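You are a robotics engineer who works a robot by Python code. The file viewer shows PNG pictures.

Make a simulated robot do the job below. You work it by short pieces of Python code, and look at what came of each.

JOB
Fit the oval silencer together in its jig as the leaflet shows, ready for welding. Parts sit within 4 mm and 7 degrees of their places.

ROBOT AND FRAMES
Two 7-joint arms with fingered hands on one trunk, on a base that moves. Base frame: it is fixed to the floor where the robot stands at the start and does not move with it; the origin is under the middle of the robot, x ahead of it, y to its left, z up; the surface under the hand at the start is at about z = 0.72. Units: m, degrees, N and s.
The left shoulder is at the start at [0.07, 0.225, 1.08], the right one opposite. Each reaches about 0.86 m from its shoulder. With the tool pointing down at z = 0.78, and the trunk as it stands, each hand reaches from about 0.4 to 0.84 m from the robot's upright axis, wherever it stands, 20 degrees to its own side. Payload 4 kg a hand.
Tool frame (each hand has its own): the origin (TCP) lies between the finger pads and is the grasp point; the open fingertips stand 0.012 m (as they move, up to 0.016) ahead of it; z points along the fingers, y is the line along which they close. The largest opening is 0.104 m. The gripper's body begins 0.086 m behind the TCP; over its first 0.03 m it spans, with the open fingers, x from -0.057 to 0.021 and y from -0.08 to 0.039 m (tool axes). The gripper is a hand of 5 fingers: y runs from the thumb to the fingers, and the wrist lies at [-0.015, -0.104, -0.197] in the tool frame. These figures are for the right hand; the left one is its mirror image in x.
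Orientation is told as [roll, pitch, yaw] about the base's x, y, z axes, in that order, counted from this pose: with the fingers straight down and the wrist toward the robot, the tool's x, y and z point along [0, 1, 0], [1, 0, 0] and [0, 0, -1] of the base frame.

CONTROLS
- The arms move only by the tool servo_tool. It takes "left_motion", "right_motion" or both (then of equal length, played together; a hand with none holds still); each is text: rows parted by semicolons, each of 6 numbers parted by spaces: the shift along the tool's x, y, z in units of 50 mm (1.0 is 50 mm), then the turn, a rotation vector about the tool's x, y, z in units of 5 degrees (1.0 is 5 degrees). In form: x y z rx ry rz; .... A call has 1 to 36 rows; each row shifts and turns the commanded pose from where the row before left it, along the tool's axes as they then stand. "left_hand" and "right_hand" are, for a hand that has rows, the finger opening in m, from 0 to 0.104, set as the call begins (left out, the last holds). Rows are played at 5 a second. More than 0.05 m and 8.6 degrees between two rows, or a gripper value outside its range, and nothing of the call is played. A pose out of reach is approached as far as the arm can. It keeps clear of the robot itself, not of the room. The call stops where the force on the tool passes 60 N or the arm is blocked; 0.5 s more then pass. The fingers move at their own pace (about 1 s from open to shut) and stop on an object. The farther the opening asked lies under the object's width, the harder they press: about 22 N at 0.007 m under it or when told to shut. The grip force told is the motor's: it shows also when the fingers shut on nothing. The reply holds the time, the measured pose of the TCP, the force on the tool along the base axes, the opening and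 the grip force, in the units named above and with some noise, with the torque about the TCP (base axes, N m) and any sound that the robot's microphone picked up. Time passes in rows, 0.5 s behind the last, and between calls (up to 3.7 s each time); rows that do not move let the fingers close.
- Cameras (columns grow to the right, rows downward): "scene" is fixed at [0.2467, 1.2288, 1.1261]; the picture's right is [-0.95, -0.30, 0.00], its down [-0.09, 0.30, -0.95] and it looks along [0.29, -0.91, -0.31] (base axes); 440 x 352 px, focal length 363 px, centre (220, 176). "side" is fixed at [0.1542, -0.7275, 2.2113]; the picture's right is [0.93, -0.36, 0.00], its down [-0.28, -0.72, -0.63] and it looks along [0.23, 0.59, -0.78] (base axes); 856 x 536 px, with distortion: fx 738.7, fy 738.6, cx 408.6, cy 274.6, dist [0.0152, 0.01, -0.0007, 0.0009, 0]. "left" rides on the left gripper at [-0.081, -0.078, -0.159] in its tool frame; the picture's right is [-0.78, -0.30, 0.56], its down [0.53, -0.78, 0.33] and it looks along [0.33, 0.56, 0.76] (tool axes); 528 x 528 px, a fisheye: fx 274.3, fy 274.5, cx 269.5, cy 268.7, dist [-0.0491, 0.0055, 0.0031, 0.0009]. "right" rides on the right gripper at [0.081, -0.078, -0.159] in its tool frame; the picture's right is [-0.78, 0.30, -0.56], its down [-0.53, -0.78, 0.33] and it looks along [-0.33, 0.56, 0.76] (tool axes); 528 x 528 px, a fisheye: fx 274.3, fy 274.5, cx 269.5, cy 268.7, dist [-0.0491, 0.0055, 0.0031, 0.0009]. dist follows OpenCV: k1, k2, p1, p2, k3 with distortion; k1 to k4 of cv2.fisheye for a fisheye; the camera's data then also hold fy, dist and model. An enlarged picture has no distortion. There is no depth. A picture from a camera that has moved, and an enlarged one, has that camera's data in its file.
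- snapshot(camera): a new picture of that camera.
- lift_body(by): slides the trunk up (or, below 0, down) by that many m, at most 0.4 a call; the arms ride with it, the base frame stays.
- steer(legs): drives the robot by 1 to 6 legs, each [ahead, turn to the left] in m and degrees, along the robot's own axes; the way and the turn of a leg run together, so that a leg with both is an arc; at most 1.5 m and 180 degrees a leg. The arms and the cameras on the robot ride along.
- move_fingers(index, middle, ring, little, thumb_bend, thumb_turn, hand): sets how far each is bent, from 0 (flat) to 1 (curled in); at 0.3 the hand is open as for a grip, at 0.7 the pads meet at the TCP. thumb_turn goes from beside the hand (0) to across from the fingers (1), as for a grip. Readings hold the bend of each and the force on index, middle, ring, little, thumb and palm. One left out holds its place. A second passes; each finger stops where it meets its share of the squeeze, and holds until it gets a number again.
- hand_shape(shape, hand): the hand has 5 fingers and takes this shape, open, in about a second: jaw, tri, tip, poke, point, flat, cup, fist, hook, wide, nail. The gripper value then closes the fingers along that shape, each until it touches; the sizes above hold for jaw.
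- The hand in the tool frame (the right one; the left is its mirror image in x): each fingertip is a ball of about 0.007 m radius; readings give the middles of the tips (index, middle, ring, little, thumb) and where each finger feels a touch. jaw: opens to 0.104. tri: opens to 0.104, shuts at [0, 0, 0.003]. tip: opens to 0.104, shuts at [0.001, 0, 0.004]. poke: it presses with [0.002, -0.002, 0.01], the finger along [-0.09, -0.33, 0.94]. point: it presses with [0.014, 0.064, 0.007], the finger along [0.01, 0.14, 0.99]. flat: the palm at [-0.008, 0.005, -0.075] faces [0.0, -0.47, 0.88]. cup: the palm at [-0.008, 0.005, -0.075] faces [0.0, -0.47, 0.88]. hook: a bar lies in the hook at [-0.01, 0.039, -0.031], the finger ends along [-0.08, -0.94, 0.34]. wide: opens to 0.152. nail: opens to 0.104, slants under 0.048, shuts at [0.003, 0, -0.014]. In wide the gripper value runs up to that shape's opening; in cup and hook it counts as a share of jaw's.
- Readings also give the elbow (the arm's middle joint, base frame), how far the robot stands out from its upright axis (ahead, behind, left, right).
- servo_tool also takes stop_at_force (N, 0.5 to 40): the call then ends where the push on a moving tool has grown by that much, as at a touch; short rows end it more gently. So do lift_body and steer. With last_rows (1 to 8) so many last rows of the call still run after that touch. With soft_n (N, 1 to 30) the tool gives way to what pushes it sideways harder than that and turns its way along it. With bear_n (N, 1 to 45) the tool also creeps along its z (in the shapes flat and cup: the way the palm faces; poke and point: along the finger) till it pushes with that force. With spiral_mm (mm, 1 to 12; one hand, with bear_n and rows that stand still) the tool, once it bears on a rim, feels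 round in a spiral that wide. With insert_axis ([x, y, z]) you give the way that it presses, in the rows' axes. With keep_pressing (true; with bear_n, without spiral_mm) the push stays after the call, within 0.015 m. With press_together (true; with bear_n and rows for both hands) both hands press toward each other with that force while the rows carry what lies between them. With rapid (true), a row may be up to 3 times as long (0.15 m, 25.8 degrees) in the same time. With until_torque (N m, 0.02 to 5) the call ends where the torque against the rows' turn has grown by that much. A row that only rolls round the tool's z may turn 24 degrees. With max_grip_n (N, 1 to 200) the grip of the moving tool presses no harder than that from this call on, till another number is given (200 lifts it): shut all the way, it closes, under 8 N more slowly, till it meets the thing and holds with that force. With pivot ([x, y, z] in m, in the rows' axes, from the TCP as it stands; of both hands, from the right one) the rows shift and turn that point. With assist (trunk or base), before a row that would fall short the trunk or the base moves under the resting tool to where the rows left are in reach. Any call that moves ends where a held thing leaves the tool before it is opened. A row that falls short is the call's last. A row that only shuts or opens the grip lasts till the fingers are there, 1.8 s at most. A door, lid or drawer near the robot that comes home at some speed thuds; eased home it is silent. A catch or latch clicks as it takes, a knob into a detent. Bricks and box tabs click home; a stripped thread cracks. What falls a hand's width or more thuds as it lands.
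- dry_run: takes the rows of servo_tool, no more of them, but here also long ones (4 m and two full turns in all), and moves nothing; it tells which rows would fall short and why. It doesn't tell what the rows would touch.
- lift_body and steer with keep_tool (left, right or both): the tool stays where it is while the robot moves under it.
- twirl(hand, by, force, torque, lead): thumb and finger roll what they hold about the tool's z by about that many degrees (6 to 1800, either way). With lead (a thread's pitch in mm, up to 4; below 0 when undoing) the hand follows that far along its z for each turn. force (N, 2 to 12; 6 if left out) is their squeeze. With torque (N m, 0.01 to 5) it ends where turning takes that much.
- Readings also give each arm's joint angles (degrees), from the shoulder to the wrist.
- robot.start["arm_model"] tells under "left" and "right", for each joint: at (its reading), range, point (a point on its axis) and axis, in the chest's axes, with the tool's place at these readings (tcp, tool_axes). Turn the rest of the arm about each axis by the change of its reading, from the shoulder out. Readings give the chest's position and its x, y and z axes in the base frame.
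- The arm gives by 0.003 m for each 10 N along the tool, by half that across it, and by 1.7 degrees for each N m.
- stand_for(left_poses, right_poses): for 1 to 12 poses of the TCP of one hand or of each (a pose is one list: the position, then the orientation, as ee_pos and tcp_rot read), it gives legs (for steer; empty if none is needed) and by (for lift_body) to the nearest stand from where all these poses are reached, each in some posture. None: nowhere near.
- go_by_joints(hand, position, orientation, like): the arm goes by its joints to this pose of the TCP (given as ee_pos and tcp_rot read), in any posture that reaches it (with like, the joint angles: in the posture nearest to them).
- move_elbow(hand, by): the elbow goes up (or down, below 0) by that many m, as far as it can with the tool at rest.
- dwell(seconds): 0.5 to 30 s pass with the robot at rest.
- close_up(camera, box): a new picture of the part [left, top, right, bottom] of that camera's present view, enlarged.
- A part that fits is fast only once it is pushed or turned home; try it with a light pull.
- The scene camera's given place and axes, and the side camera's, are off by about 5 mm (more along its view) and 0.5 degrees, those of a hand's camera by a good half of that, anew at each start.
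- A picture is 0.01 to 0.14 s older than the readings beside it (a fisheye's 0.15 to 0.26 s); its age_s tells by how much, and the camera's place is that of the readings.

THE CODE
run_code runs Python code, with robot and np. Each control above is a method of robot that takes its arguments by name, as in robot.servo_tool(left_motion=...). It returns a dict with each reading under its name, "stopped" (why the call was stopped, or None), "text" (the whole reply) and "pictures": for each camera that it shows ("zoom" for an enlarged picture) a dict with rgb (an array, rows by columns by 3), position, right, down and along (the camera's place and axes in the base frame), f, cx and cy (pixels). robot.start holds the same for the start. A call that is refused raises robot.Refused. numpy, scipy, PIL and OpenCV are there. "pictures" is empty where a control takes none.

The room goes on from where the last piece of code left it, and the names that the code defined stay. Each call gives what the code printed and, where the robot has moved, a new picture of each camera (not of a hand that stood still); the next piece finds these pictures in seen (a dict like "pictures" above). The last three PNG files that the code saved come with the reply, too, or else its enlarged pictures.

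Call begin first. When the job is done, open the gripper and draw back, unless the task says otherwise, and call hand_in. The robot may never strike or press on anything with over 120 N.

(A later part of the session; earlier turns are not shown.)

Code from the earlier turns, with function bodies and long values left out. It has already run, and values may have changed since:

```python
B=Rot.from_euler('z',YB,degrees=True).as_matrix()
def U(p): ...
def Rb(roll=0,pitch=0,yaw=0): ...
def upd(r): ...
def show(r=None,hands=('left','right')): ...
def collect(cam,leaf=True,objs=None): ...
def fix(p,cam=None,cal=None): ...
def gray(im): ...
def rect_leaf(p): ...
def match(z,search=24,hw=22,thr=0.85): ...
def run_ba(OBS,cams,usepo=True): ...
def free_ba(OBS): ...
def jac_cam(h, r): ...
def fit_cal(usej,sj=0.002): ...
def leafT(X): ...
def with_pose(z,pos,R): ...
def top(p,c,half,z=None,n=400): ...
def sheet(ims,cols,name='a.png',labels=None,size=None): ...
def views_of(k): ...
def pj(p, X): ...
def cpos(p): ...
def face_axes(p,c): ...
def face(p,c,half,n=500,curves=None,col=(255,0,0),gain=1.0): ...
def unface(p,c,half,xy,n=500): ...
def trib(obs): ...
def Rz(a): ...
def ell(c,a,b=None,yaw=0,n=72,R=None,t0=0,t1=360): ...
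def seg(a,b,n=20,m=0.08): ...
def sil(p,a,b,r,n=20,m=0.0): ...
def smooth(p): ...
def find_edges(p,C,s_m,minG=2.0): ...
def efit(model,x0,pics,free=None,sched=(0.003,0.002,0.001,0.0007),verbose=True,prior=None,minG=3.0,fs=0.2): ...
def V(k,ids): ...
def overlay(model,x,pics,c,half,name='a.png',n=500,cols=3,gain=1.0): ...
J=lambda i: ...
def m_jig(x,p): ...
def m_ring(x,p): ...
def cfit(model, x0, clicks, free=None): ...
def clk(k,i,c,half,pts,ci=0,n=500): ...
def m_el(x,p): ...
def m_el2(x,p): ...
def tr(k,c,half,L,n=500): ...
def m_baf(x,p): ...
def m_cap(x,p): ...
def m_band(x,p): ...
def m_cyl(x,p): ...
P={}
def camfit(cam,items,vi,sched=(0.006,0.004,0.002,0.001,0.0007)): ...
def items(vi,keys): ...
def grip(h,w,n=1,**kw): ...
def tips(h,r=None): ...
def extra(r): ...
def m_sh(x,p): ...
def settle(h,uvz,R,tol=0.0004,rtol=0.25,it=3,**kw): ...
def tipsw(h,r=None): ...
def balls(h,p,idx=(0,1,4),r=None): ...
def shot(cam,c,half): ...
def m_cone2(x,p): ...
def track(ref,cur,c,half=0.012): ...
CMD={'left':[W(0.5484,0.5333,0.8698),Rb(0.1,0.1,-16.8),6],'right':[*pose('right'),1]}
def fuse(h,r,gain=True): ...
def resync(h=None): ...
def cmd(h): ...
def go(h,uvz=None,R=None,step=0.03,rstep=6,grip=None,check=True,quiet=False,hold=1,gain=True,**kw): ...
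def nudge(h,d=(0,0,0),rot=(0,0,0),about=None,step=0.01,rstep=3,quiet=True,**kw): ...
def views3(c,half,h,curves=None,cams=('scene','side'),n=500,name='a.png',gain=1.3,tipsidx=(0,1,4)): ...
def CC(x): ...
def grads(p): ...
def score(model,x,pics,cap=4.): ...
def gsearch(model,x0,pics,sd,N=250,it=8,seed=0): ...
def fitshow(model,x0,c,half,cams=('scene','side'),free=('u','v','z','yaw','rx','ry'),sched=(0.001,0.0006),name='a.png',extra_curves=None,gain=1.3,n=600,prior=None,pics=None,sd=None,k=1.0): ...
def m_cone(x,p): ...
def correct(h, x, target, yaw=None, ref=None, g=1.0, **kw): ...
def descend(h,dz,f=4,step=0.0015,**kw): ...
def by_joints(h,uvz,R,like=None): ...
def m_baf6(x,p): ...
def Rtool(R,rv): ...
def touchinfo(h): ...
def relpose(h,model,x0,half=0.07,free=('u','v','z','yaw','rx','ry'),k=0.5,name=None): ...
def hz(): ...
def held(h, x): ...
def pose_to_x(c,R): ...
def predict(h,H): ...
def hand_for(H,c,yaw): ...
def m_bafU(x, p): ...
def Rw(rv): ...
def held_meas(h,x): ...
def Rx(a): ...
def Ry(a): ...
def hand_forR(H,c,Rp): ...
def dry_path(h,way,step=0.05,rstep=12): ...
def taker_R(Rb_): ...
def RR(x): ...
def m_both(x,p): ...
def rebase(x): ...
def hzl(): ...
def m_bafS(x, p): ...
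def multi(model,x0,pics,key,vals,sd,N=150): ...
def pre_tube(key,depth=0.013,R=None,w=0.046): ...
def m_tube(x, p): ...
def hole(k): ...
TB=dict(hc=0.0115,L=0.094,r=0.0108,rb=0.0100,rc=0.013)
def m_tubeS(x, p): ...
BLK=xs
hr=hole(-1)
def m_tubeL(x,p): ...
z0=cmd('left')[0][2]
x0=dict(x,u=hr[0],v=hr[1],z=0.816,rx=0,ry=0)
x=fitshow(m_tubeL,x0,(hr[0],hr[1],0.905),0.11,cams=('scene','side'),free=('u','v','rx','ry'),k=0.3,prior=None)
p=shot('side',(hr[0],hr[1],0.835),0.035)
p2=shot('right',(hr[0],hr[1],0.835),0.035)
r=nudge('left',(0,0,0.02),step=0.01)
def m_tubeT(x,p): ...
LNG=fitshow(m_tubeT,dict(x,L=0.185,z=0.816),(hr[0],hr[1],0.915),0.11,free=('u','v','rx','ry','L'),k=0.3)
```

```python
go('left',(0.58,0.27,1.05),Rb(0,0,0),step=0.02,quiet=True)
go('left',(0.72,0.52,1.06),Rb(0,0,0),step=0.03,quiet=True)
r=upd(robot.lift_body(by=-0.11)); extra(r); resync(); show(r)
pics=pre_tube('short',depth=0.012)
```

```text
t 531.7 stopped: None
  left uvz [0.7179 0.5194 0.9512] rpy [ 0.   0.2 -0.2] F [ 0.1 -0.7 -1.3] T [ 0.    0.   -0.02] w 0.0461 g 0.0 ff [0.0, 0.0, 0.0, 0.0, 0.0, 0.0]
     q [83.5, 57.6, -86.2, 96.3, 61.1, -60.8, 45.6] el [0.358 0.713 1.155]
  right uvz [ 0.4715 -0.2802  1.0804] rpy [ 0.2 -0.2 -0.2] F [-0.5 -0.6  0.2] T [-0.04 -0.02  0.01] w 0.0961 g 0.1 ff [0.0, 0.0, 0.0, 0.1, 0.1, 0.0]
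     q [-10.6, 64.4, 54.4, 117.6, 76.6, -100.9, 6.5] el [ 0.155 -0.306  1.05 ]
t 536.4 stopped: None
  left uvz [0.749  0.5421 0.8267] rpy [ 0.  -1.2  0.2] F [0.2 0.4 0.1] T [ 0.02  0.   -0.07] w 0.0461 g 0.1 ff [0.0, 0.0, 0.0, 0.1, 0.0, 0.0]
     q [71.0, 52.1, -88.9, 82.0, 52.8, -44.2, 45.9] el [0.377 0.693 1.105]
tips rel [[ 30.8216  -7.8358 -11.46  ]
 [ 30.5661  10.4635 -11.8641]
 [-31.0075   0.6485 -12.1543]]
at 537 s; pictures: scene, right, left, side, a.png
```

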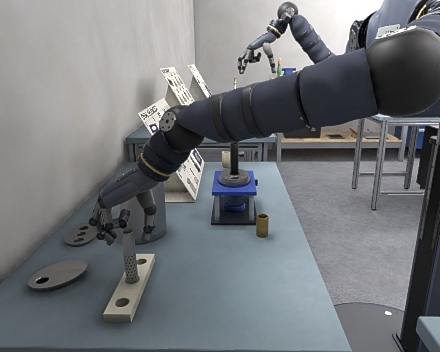

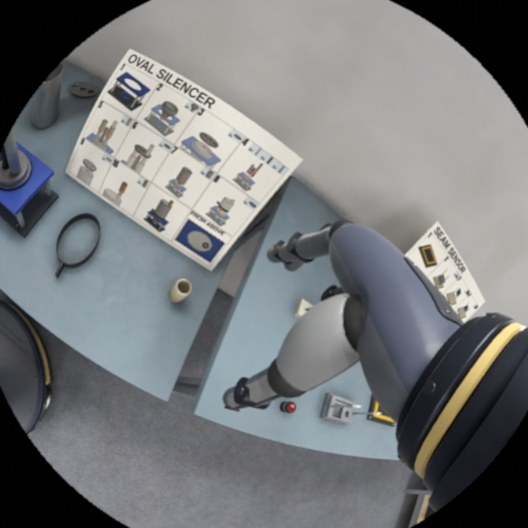

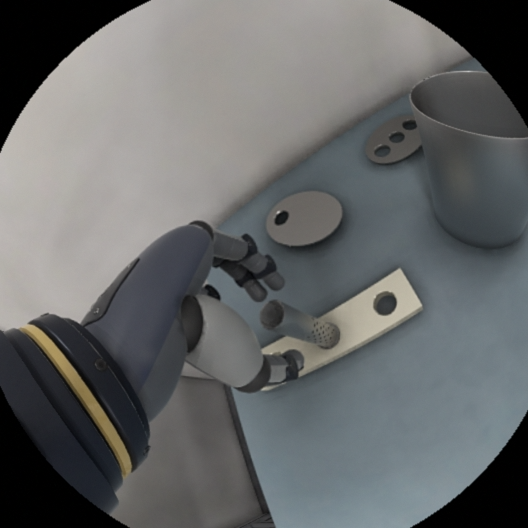

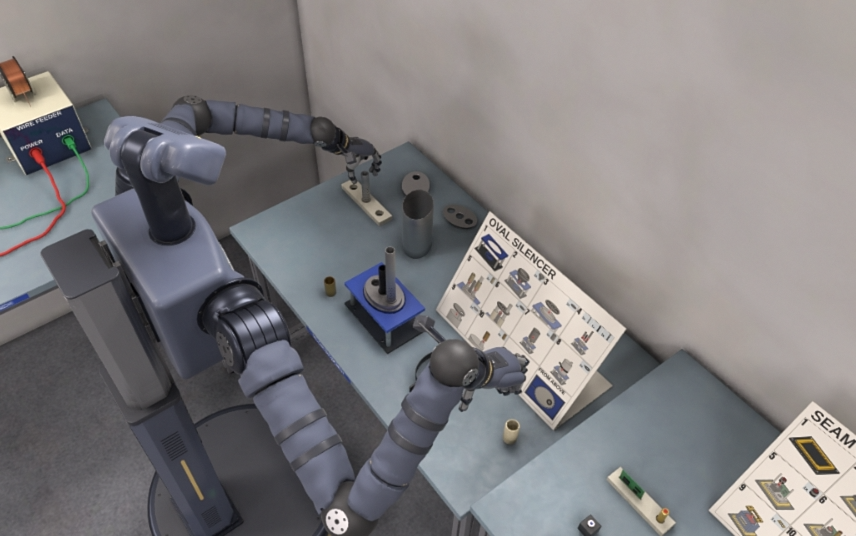

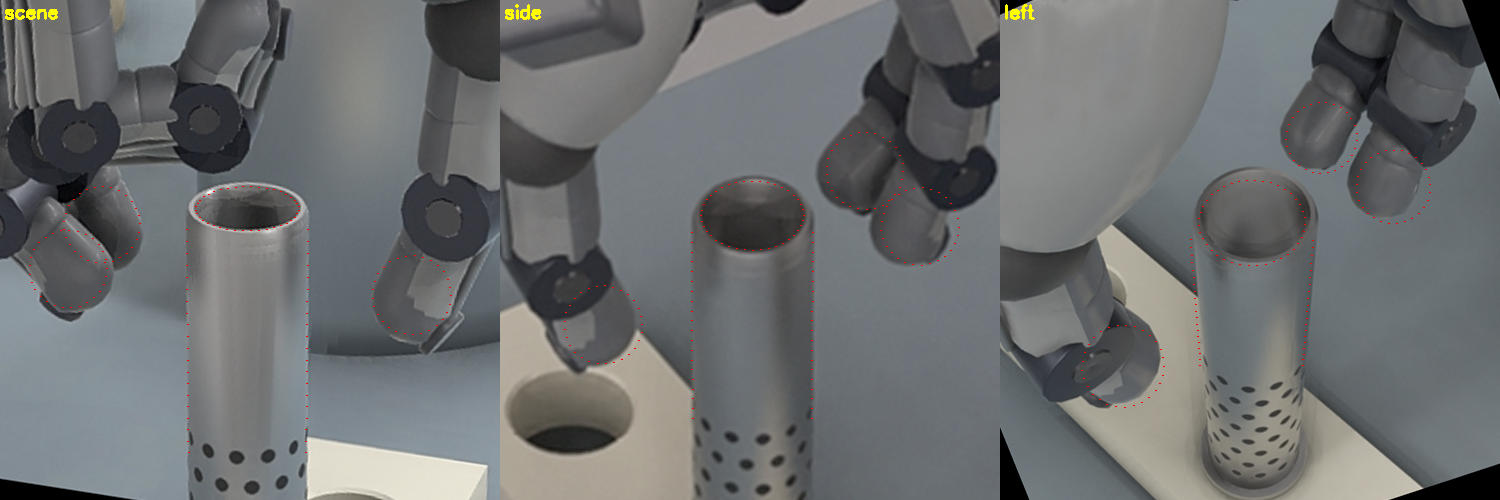

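```python
nudge('left',(0.0,-0.0022,0))
grip('left',0.024,4,max_grip_n=3); r=grip('left',0.005,7,max_grip_n=11); show(r,('left',)); touchinfo('left')
t=P['short']
r=nudge('left',(0,0,0.028),step=0.002,stop_at_force=5,hold=3); show(r,('left',))
x0=dict(TB,L=0.109,u=t['u'],v=t['v'],z=0.7267+0.028,rx=0,ry=0,r=0.0107,hc=0.0095,rb=0.0103,rc=0.0133)
x=fitshow(m_tube,x0,(t['u'],t['v'],0.81),0.075,cams=('scene','side','left'),free=('u','v','z','rx','ry'),k=0.7)
```

```text
t 543.5 stopped: None
  left uvz [0.7492 0.5384 0.8264] rpy [-0.1 -1.1  0.2] F [-0.1 -0.   0. ] T [ 0.01  0.03 -0.01] w 0.0171 g 7.9 ff [3.7, 3.7, 0.1, 0.0, 6.9, 0.0]
     q [71.0, 51.9, -88.8, 82.1, 52.5, -44.4, 46.3] el [0.377 0.692 1.11 ]
     idx c [-8.8 15.3  3.7] touch-c [ 3.2 -5.1 -0.1] F 3.7
     mid c [ 8.  14.3  3.9] touch-c [-3.3 -3.7 -0.3] F 3.7
     thb c [  0.  -15.6   2.3] touch-c [0.5 5.7 0.4] F 6.9
t 547.1 stopped: None
  left uvz [0.748  0.5398 0.8546] rpy [-0.1 -1.1  0.2] F [ 0.2  0.4 -0.7] T [-0.01  0.04  0.01] w 0.0143 g 10.8 ff [4.6, 4.9, 0.0, 0.0, 9.4, 0.0]
     q [73.2, 53.2, -87.6, 84.6, 54.5, -47.7, 45.0] el [0.37  0.697 1.117]
{'u': 0.7493, 'v': 0.5414, 'z': 0.7548, 'rx': 0.1173, 'ry': -0.0792} | mad mm [(0.12, 102), (0.26, 108), (0.38, 105)]
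at 547 s; pictures: scene, left, side, a.png
```

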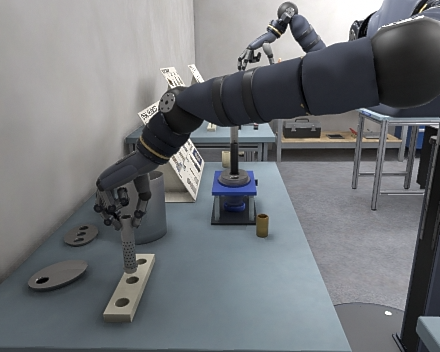

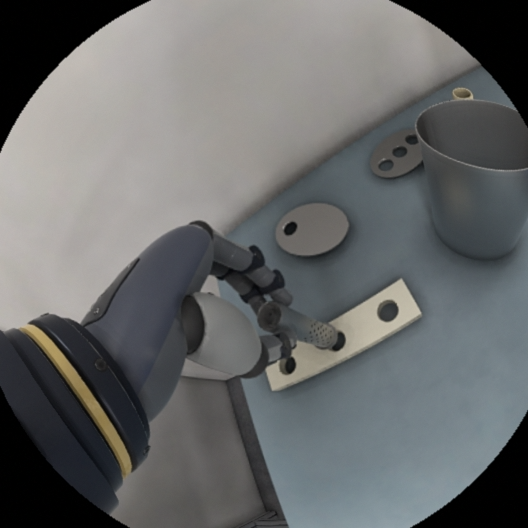

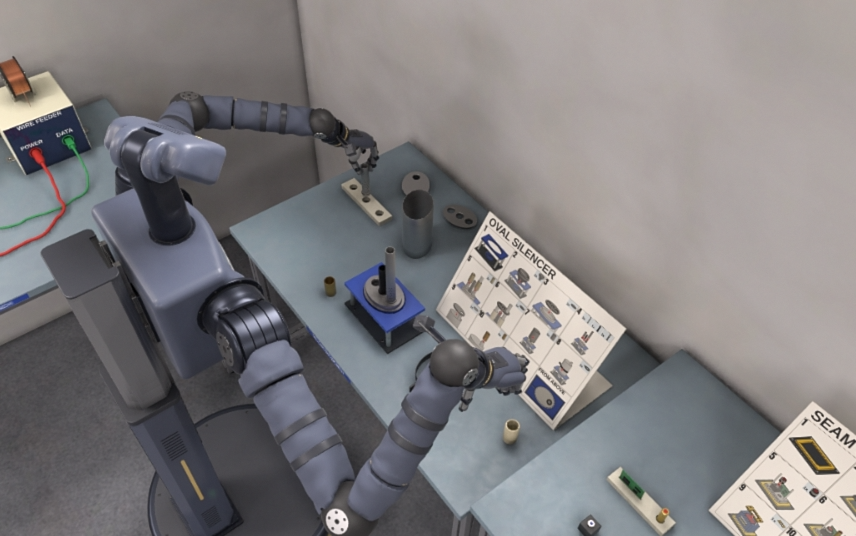

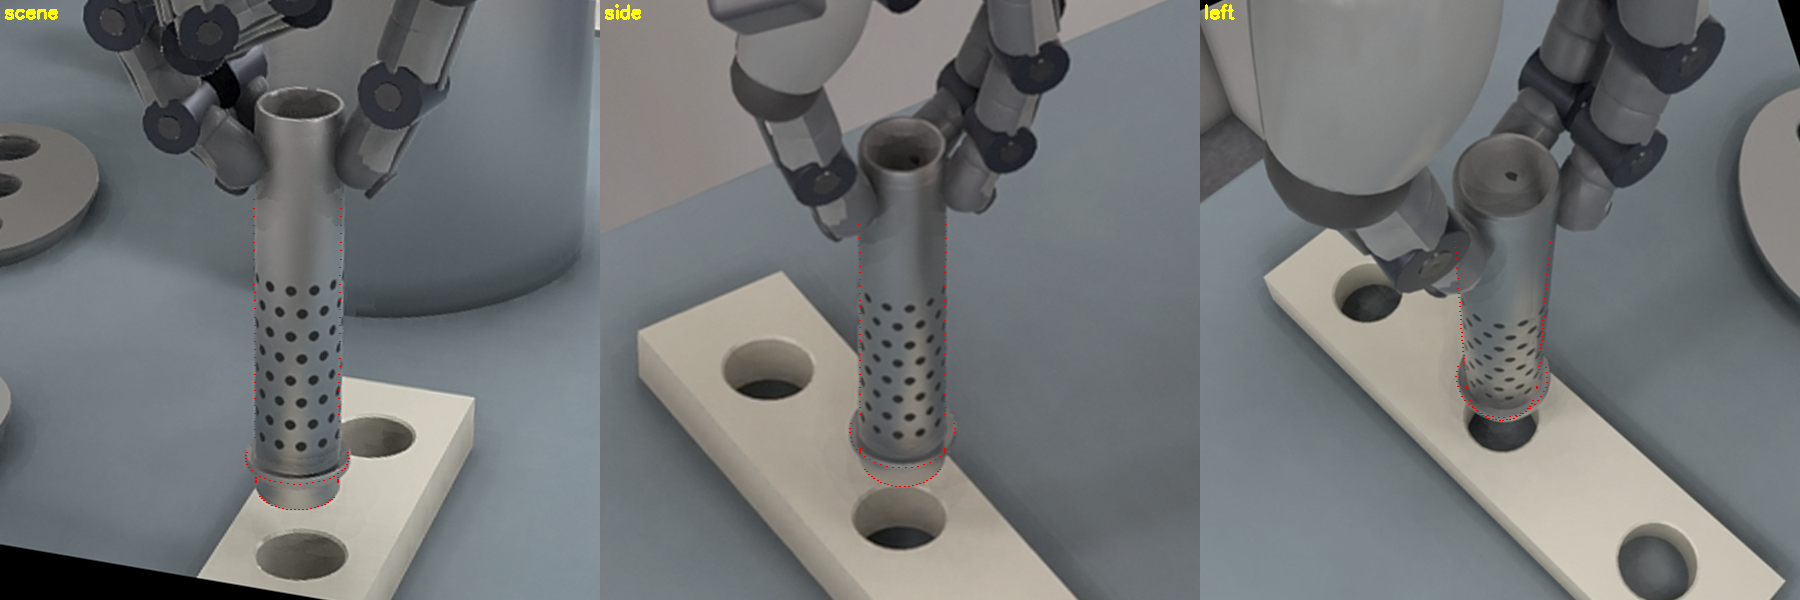

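```python
H=held('left',x); Rc=CMD['left'][1].copy(); hl=hole(1); print(hl)
pt,_=hand_for(H,(hl[0],hl[1]+0.012,0.845),0)
way=[((0.747,0.54,0.945),Rc),((0.64,0.50,0.945),Rc),((0.56,0.33,0.945),Rc),(tuple(pt),Rc)]
print(dry_path('left',way))
for p_,R_ in way: r=go('left',p_,R_,step=0.014,hold=0,quiet=True)
r=upd(robot.dwell(seconds=0.6)); show(r,('left',))
xp=predict('left',H); x0=dict(x,**{k:xp[k] for k in('u','v','z','rx','ry')}); print(x0)
x=fitshow(m_tube,x0,(x0['u'],x0['v'],0.90),0.08,cams=('scene','side'),free=('u','v','z','rx','ry'),k=0.8)
```

```text
[0.5575 0.2123 0.8269]
(12, 'every row is in reach')
t 559.2 stopped: None
  left uvz [0.5566 0.2206 0.9423] rpy [-0.  -1.1  0.2] F [ 0.1 -0.3 -1. ] T [ 0.02 -0.01  0.04] w 0.0153 g 11.2 ff [5.7, 6.2, 0.1, 0.1, 9.9, 0.1]
     q [77.4, 20.9, -86.4, 120.5, 41.1, -99.5, 93.9] el [0.479 0.546 1.115]
{'hc': 0.0095, 'L': 0.109, 'r': 0.0107, 'rb': 0.0103, 'rc': 0.0133, 'u': np.float64(0.5576666765767859), 'v': np.float64(0.22420502115050733), 'z': np.float64(0.8446912295681618), 'rx': np.float64(0.11734715699379043), 'ry': np.float64(-0.0853909113749275)}
{'u': 0.5567, 'v': 0.2228, 'z': 0.8437, 'rx': 0.6085, 'ry': 0.5822} | mad mm [(0.25, 110), (0.2, 95)]
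at 559 s; pictures: scene, left, side, a.png
```

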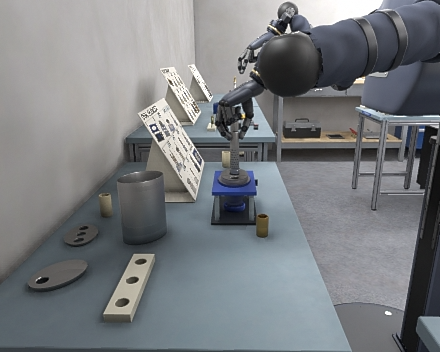

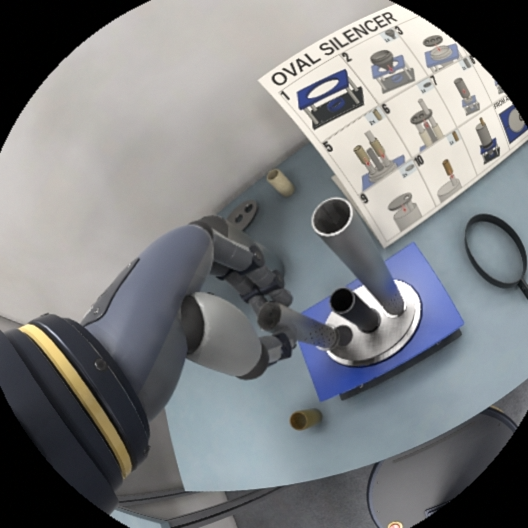

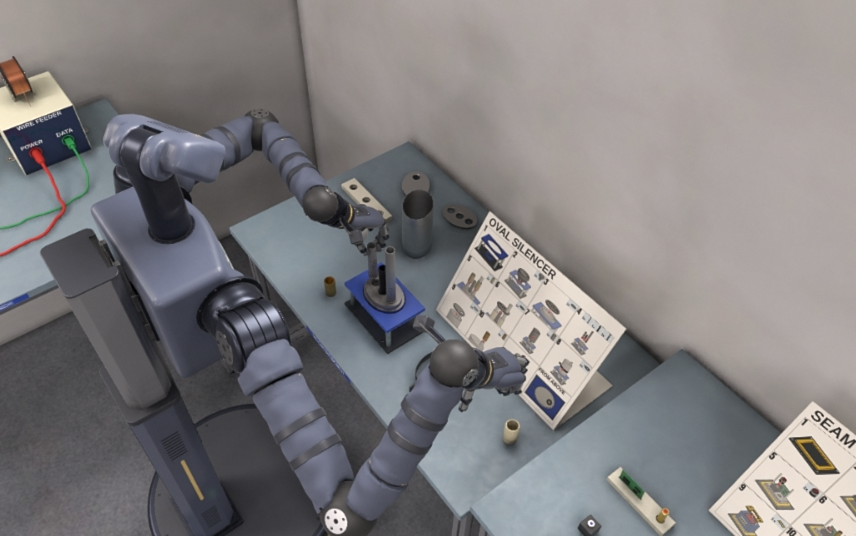

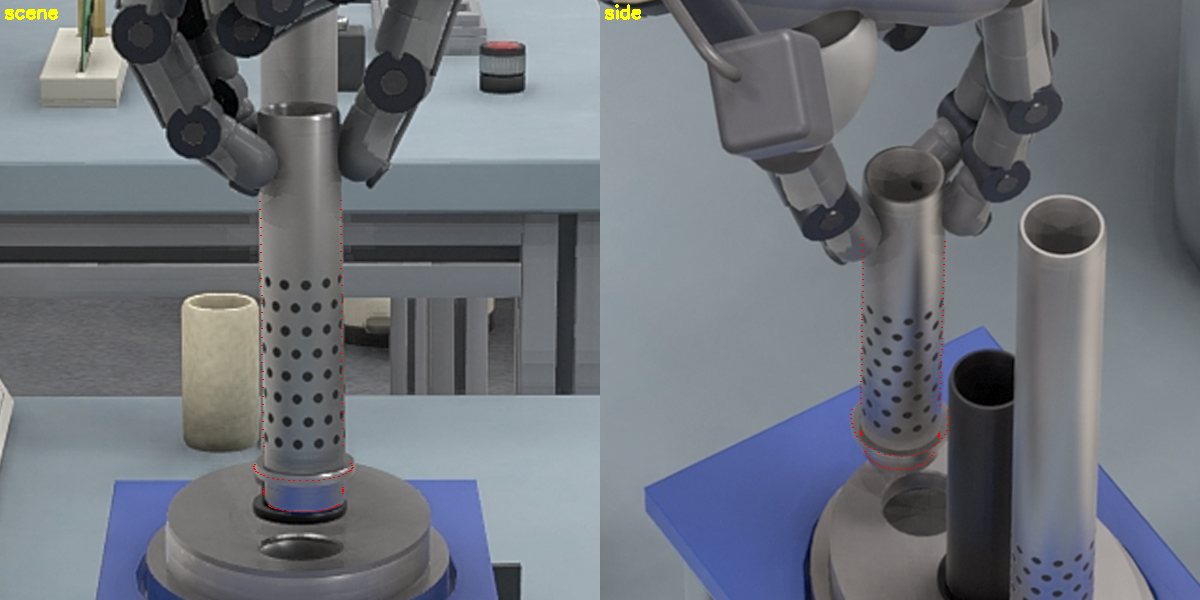

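```python
correct('left',x,(hl[0],hl[1],0.831),step=0.004,hold=3)
x0=dict(x,u=hl[0],v=hl[1],z=0.831,rx=0,ry=0)
def m_tubeH(x,p):
    c=m_tube(x,p)
    return c
x=fitshow(m_tubeH,x0,(hl[0],hl[1],0.87),0.06,cams=('scene','side'),free=('u','v','z','rx','ry'),k=0.3,extra_curves=lambda p:[ell(hl,0.0116)])
```

```text
correct d mm [  0.9 -10.5 -12.7] rot [-0.61 -0.58  0.  ]
{'u': 0.558, 'v': 0.2132, 'z': 0.8309, 'rx': -0.1235, 'ry': 0.3961} | mad mm [(0.27, 110), (0.2, 79)]
at 563 s; pictures: scene, left, side, a.png
```

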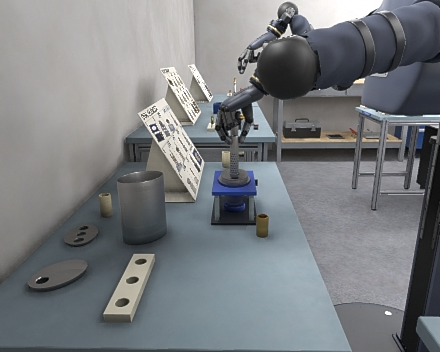

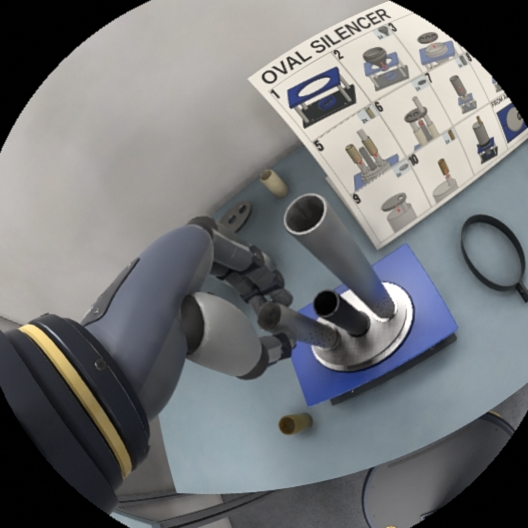

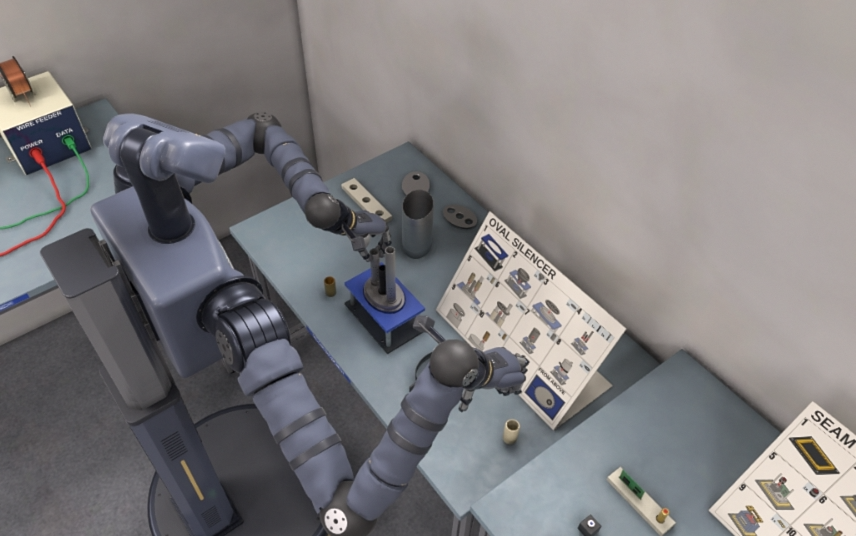

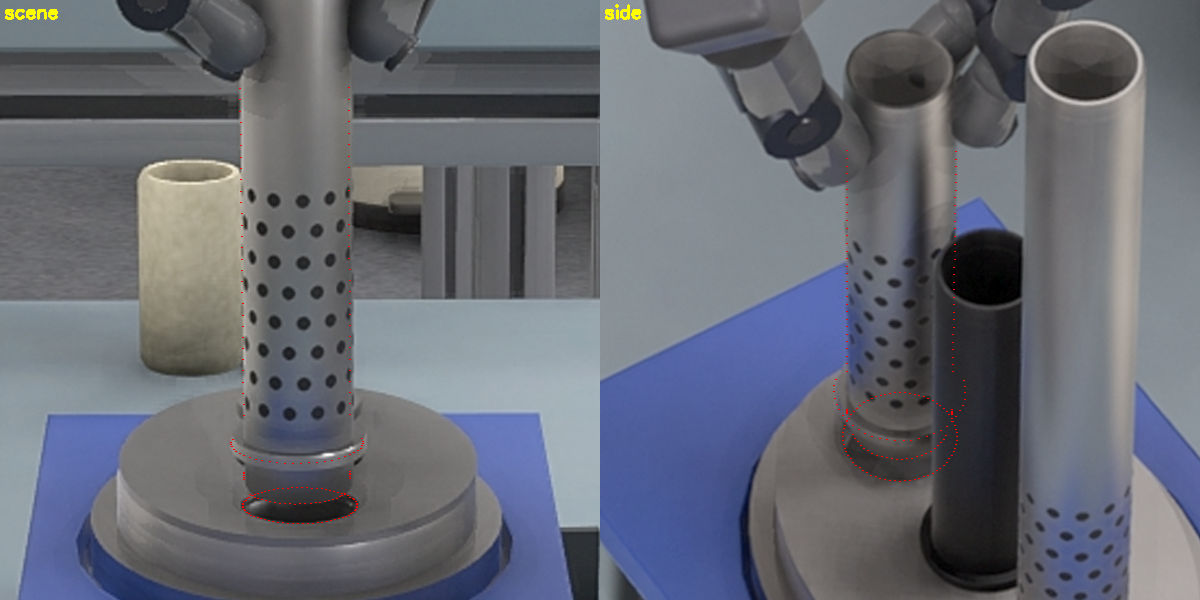

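```python
nudge('left',(-0.0003,-0.0005,0),hold=2)
z0=cmd('left')[0][2]
st=descend('left',0.0155,f=2.5,step=0.0012)
print('went down',z0-cmd('left')[0][2])
x0=dict(x,u=hl[0],v=hl[1],z=0.8175,rx=0,ry=0)
x=fitshow(m_tubeH,x0,(hl[0],hl[1],0.865),0.06,cams=('scene','side'),free=('u','v','rx','ry'),k=0.3)
```

```text
>> stopped in row 13 (left hand): the force on the tool changed by as much as was asked; the commanded pose now lies on the row's line, as far along as the tool got
stopped: stopped in row 13 (left hand): the force on the tool changed by as much as was asked; the commanded pose now lies on the row's line, as far along as the tool got
t 569.5 stopped: None
  left uvz [0.5566 0.2115 0.9188] rpy [-0.4 -1.5  0.2] F [-0.3 -0.   0.8] T [-0.02  0.01 -0.01] w 0.015 g 10.9 ff [5.8, 5.6, 0.0, 0.0, 9.5, 0.0]
     q [75.4, 19.6, -89.4, 118.6, 37.4, -97.4, 95.5] el [0.475 0.538 1.099]
went down 0.012993590685132062
{'u': 0.5579, 'v': 0.2131, 'rx': 0.2683, 'ry': -0.0022} | mad mm [(0.18, 105), (0.16, 65)]
at 570 s; pictures: scene, left, side, a.png
```

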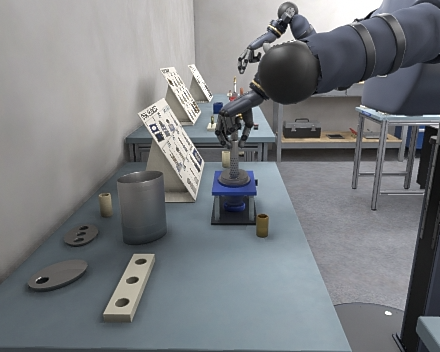

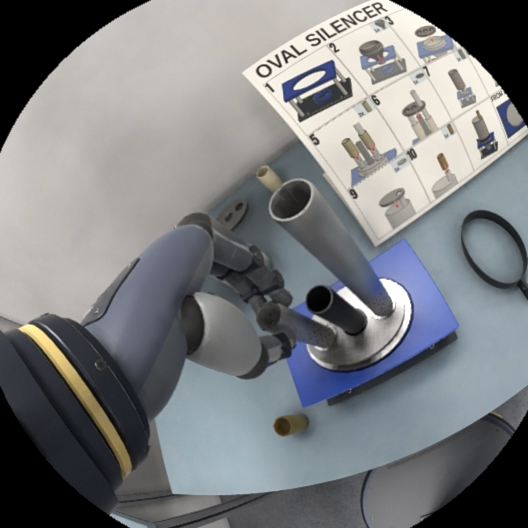

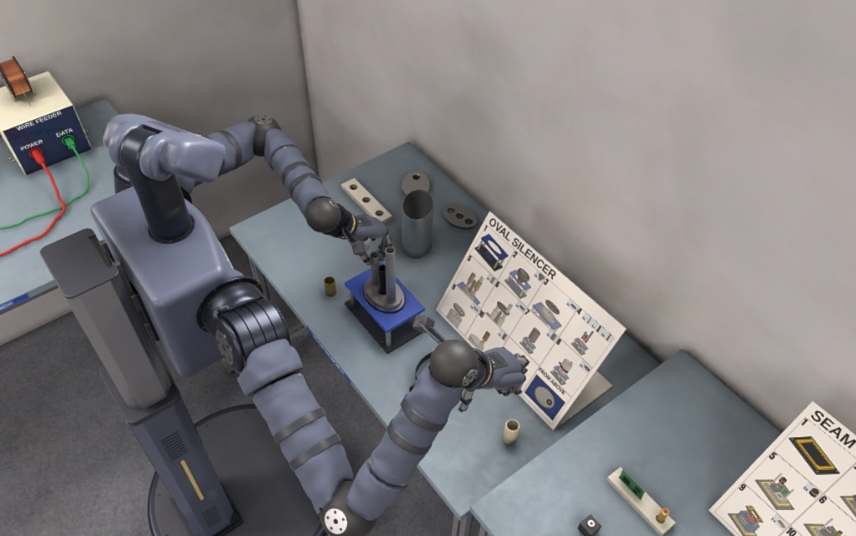

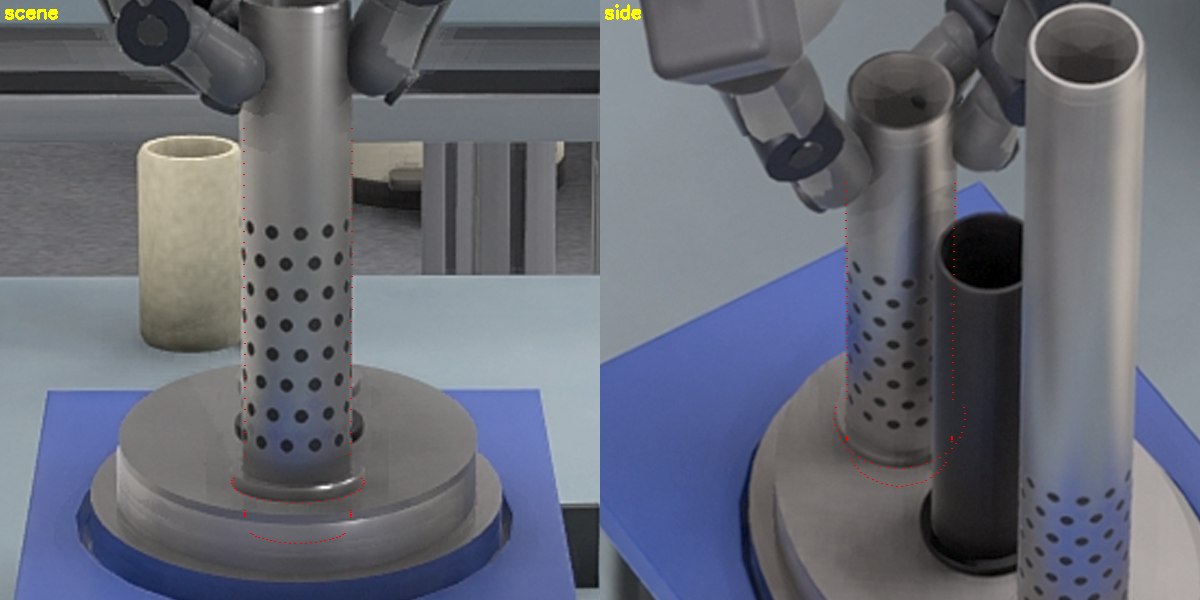

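```python
grip('left',0.046,5)
nudge('left',(0,0,0.03),step=0.005)
nudge('left',(0,0.04,0.03),step=0.01)
r=go('left',(0.58,0.42,1.0),Rb(0,0,0),step=0.025)
SHT=fitshow(m_tubeS,dict(x,L=0.1085),(hl[0],hl[1],0.88),0.07,free=('u','v','rx','ry','L'),k=0.3)
def topof(x): return CC(x)+RR(x)[:,2]*x['L']
for n_,q in(('short',SHT),('black',BLK),('long',LNG)): print(n_,topof(q))
c=(0.92,0.33,0.719)
ps=[shot('side',c,0.25),shot('scene',c,0.25)]
sheet([face(p,c,0.22,700,[seg((uu,0.1,0.719),(uu,0.67,0.719),120) for uu in(0.99,)]) for p in ps],2,'b.png')
```

```text
t 578.7 stopped: None
  left uvz [0.5806 0.4219 1.0003] rpy [-0.1 -0.2  0.2] F [ 0.7  0.3 -0.5] T [0.01 0.03 0.03] w 0.0464 g 0.2 ff [0.0, 0.0, 0.0, 0.1, 0.0, 0.1]
     q [79.4, 58.9, -74.5, 129.9, 54.9, -85.1, 69.4] el [0.352 0.72  1.151]
{'u': 0.5577, 'v': 0.213, 'rx': 0.3668, 'ry': 0.2065, 'L': 0.1084} | mad mm [(0.25, 117), (0.16, 105)]
short [0.5581 0.2123 0.9259]
black [0.5577 0.1801 0.9116]
long [0.5583 0.1494 1.0007]
at 581 s; pictures: scene, left, side, a.png, b.png
```

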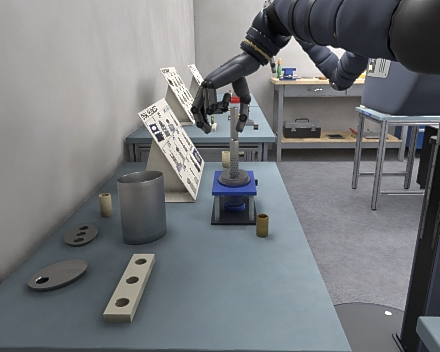

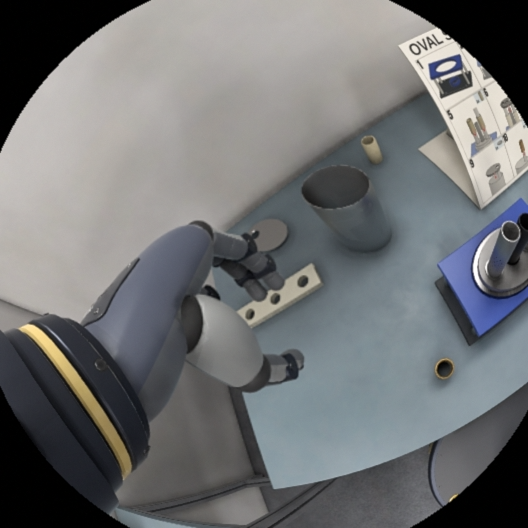

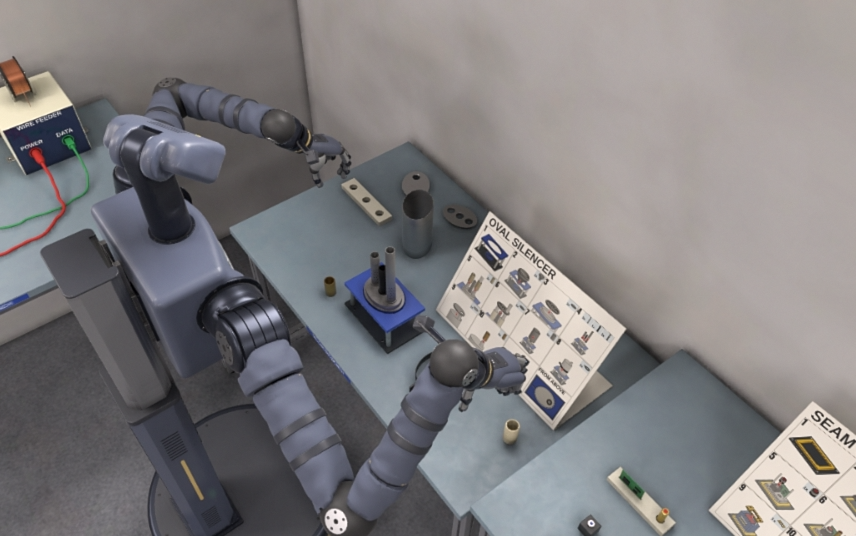

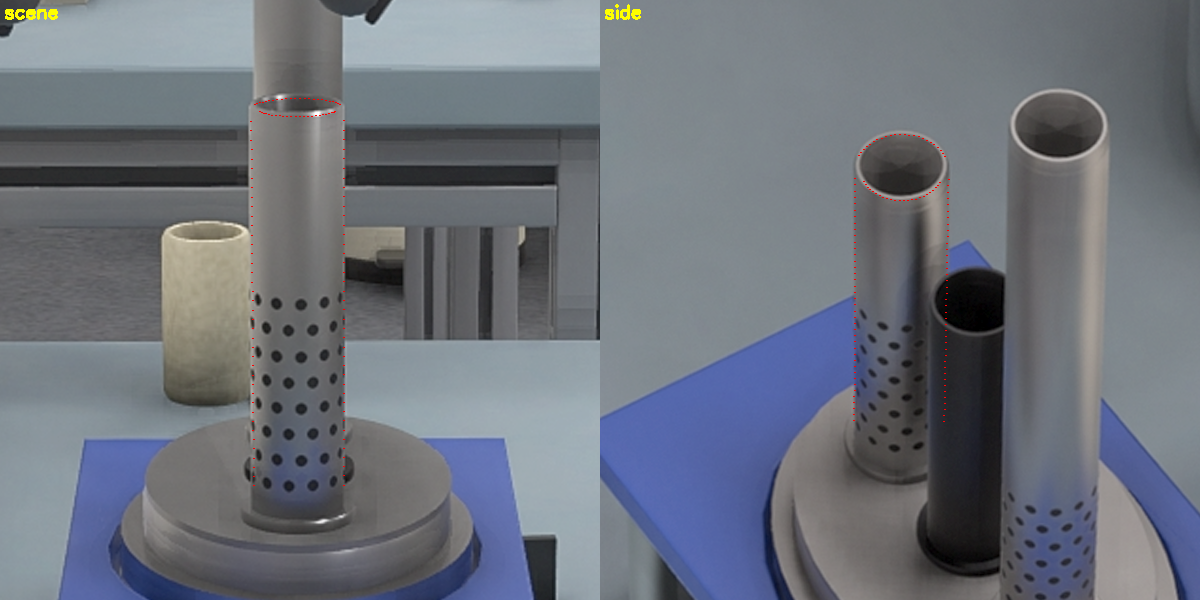

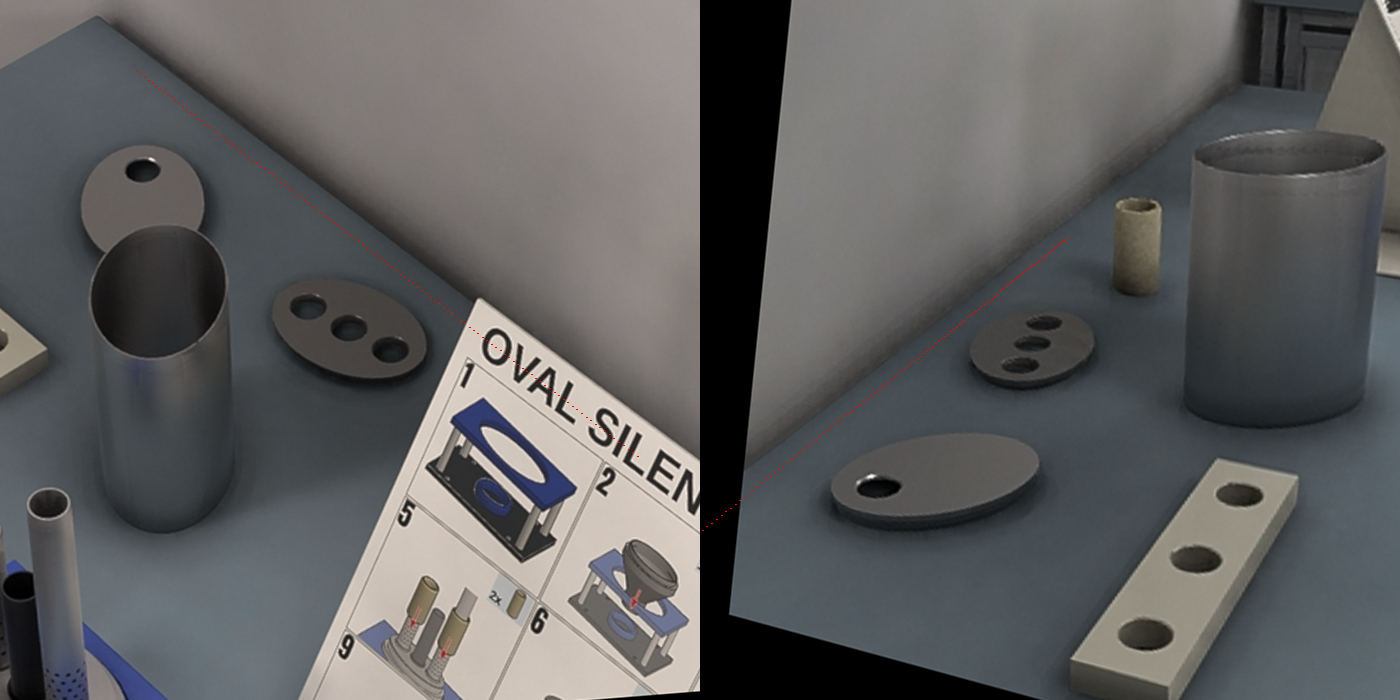

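```python
t=P['slvB']
t=fitshow(m_cyl,t,CC(t)-[0,0,0.02],0.05,cams=('side','right'),free=('u','v'),k=0.5); 
for yaw in (0,-20,-40,-60):
    Rp=Rtool(Rb(0,0,yaw),[0,35,0]); c=CC(P['slvB'])-[0,0,0.010]
    Rj=Rtool(Rb(0,0,0),[0,35,0])
    print(yaw,dry_path('right',[(c+[0,0,0.15],Rp),(c,Rp),(c+[0,0,0.15],Rp),((0.52,-0.1,1.07),Rj),((0.558,0.149,1.07),Rj),((0.558,0.149,0.88),Rj)]))
```

```text
{'u': 0.5908, 'v': -0.2543} | mad mm [(0.17, 59), (0.07, 80)]
0 (28, 'every row is in reach')
-20 (28, 'every row is in reach')
-40 (28, 'every row is in reach')
-60 (29, 'every row is in reach')
at 585 s; pictures: scene, side, a.png
```

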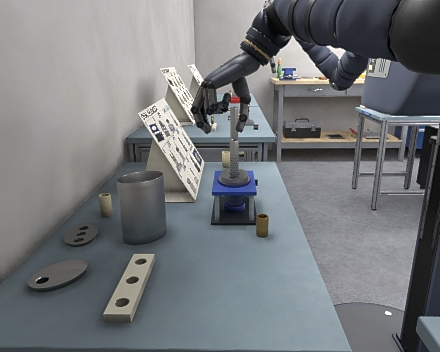

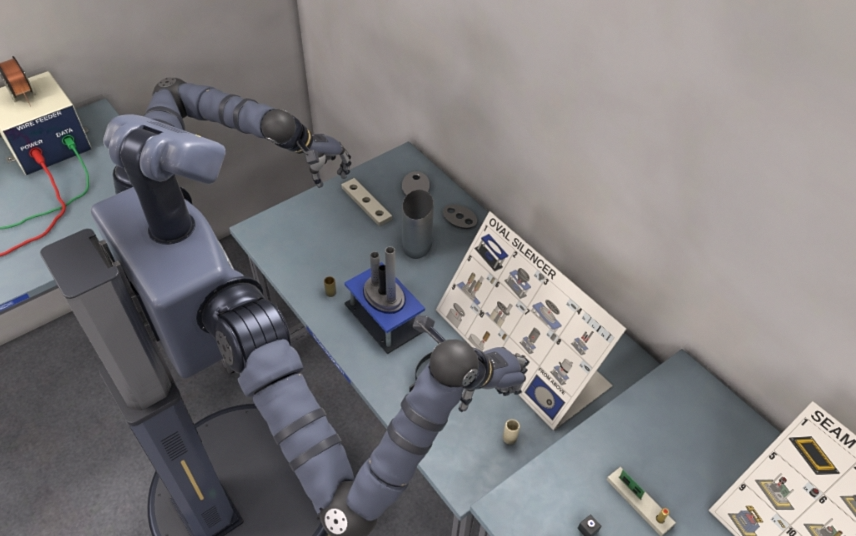

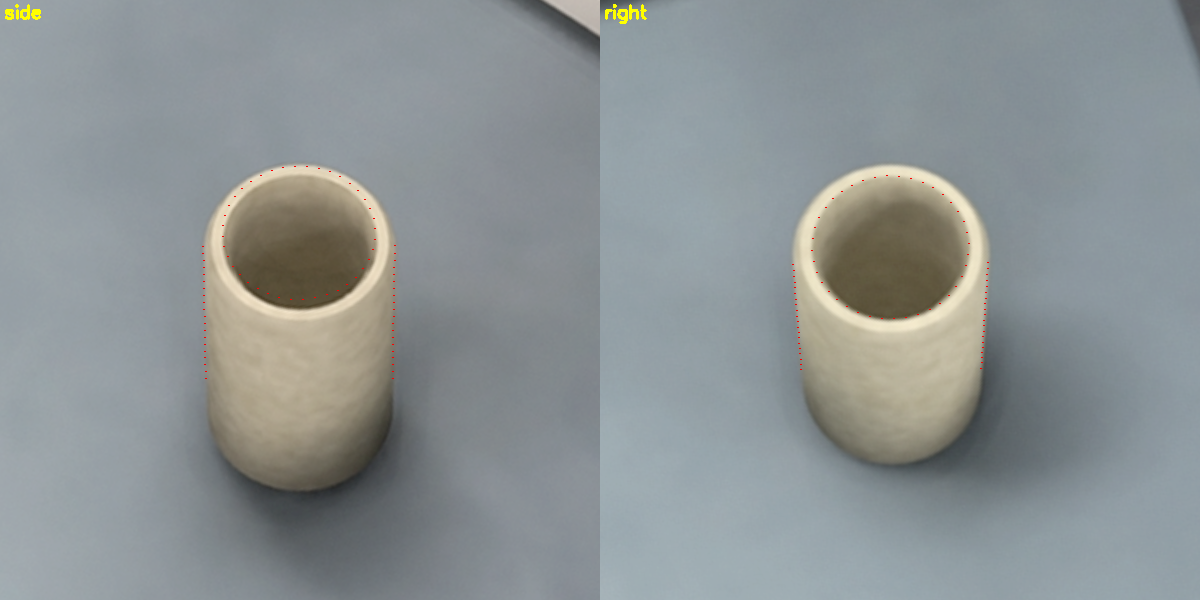

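```python
t=P['slvB']
Rp=Rtool(Rb(0,0,-45),[0,35,0])
Rp_b=B.T@Rp
cB=CC(t)-[0,0,0.014]-Rp_b@np.array([0,0,0.0037])
r=go('right',cB+[0,0,0.16],Rp,grip=0.056,step=0.02)
r=go('right',cB+[0,0,0.05],Rp,step=0.012,stop_at_force=3)
pics=views3(CC(t)+[0,0,0.03],0.08,'right',lambda p:m_cyl(t,p),('scene','side','right'))
```

```text
t 589.5 stopped: None
  right uvz [ 0.5875 -0.2563  0.9271] rpy [ 35.    0.2 -44.8] F [0.2 0.8 0.1] T [ 0.01 -0.03 -0.01] w 0.0564 g 0.0 ff [0.0, 0.1, 0.0, 0.1, 0.0, 0.2]
     q [-5.6, 39.2, 31.3, 113.7, 44.2, -73.3, 49.1] el [ 0.161 -0.22   0.925]
t 594.3 stopped: None
  right uvz [ 0.5868 -0.2568  0.8169] rpy [ 34.7   0.1 -44.8] F [0.3 0.4 0.3] T [-0.03 -0.01 -0.02] w 0.0564 g 0.1 ff [0.0, 0.0, 0.0, 0.0, 0.0, 0.0]
     q [-10.0, 31.0, 27.1, 104.1, 40.5, -57.9, 40.5] el [ 0.136 -0.18   0.901]
at 594 s; pictures: scene, right, side, a.png
```

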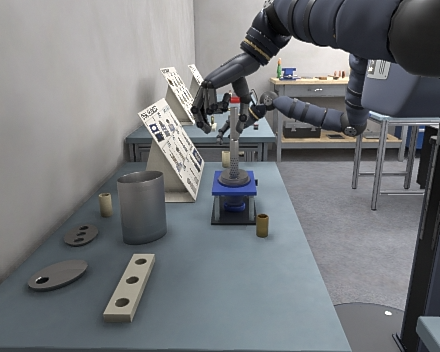

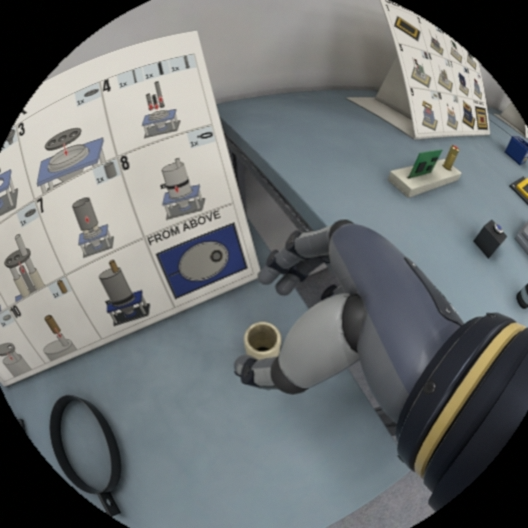

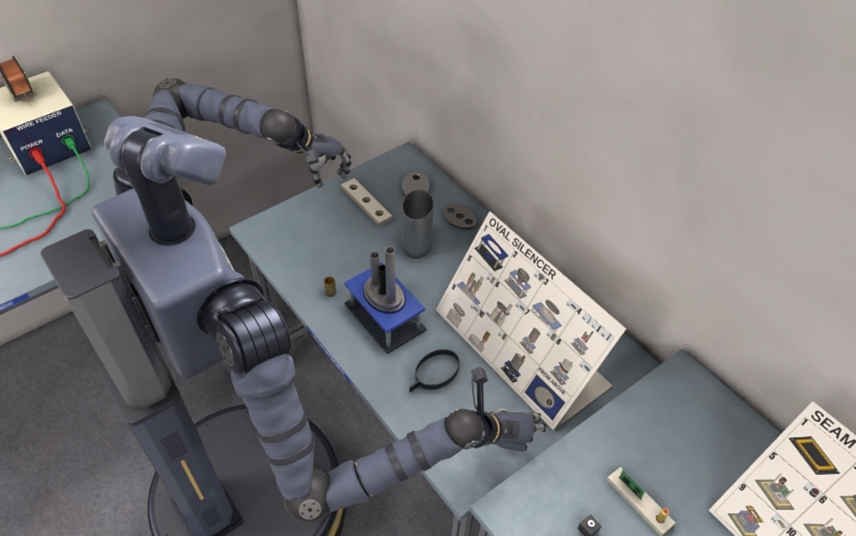

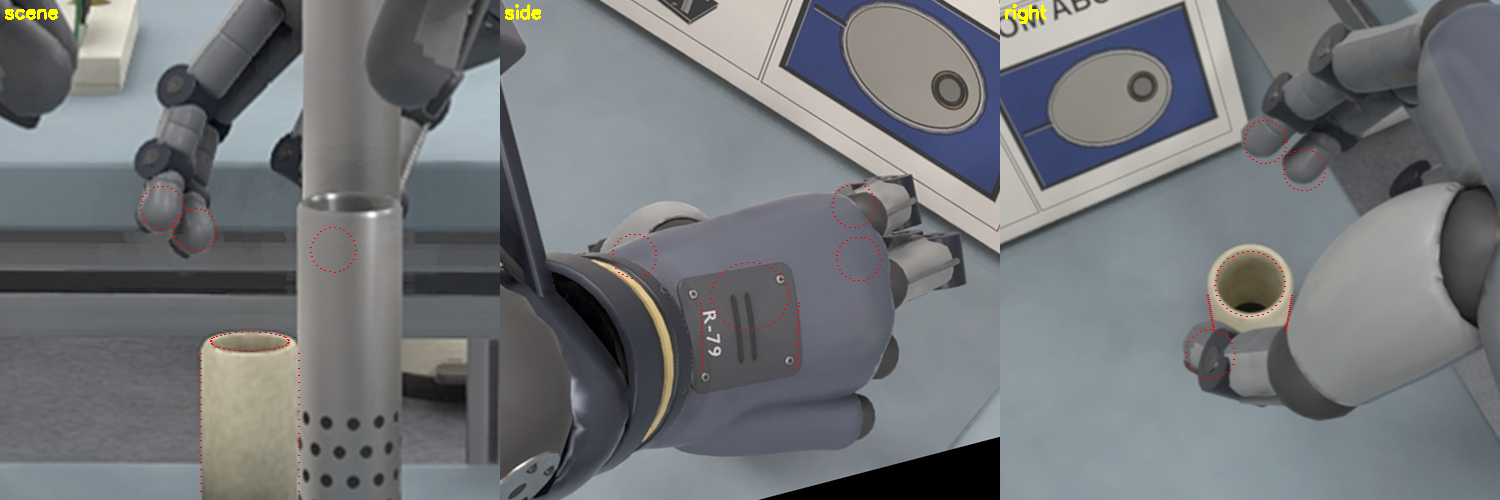

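```python
r=go('right',cB,Rp,step=0.005,stop_at_force=2,hold=2)
T=tipsw('right')[[0,1,4]]; print('tips rel',(T-CC(t))*1000)
pics=views3(CC(t)-[0,0,0.012],0.055,'right',lambda p:m_cyl(t,p),('scene','right'),n=700)
tt=efit(m_cyl,t,[pics[1]],free=['u','v'],sched=(0.002,0.001,0.0006))
m=(T[0]+T[1])/4+T[2]/2; print('mid-sleeve',(m-CC(tt))*1000)
```

```text
t 597.1 stopped: None
  right uvz [ 0.5881 -0.2574  0.7681] rpy [ 35.    0.  -45.2] F [-0.4  0.1 -0.2] T [ 0.05 -0.    0.  ] w 0.0564 g 0.1 ff [0.0, 0.0, 0.1, 0.1, 0.1, 0.1]
     q [-10.3, 28.2, 24.8, 97.6, 40.1, -50.2, 36.2] el [ 0.134 -0.168  0.896]
tips rel [[ 30.0801 -20.7115  -9.2189]
 [ 19.7245 -30.2904 -18.7239]
 [-25.3481  25.293  -12.5951]]
{'u': 0.5907, 'v': -0.2574} | mad mm [(0.12, 80)]
mid-sleeve [ -1.4835   1.8185 -13.2832]
at 597 s; pictures: scene, right, side, a.png
```

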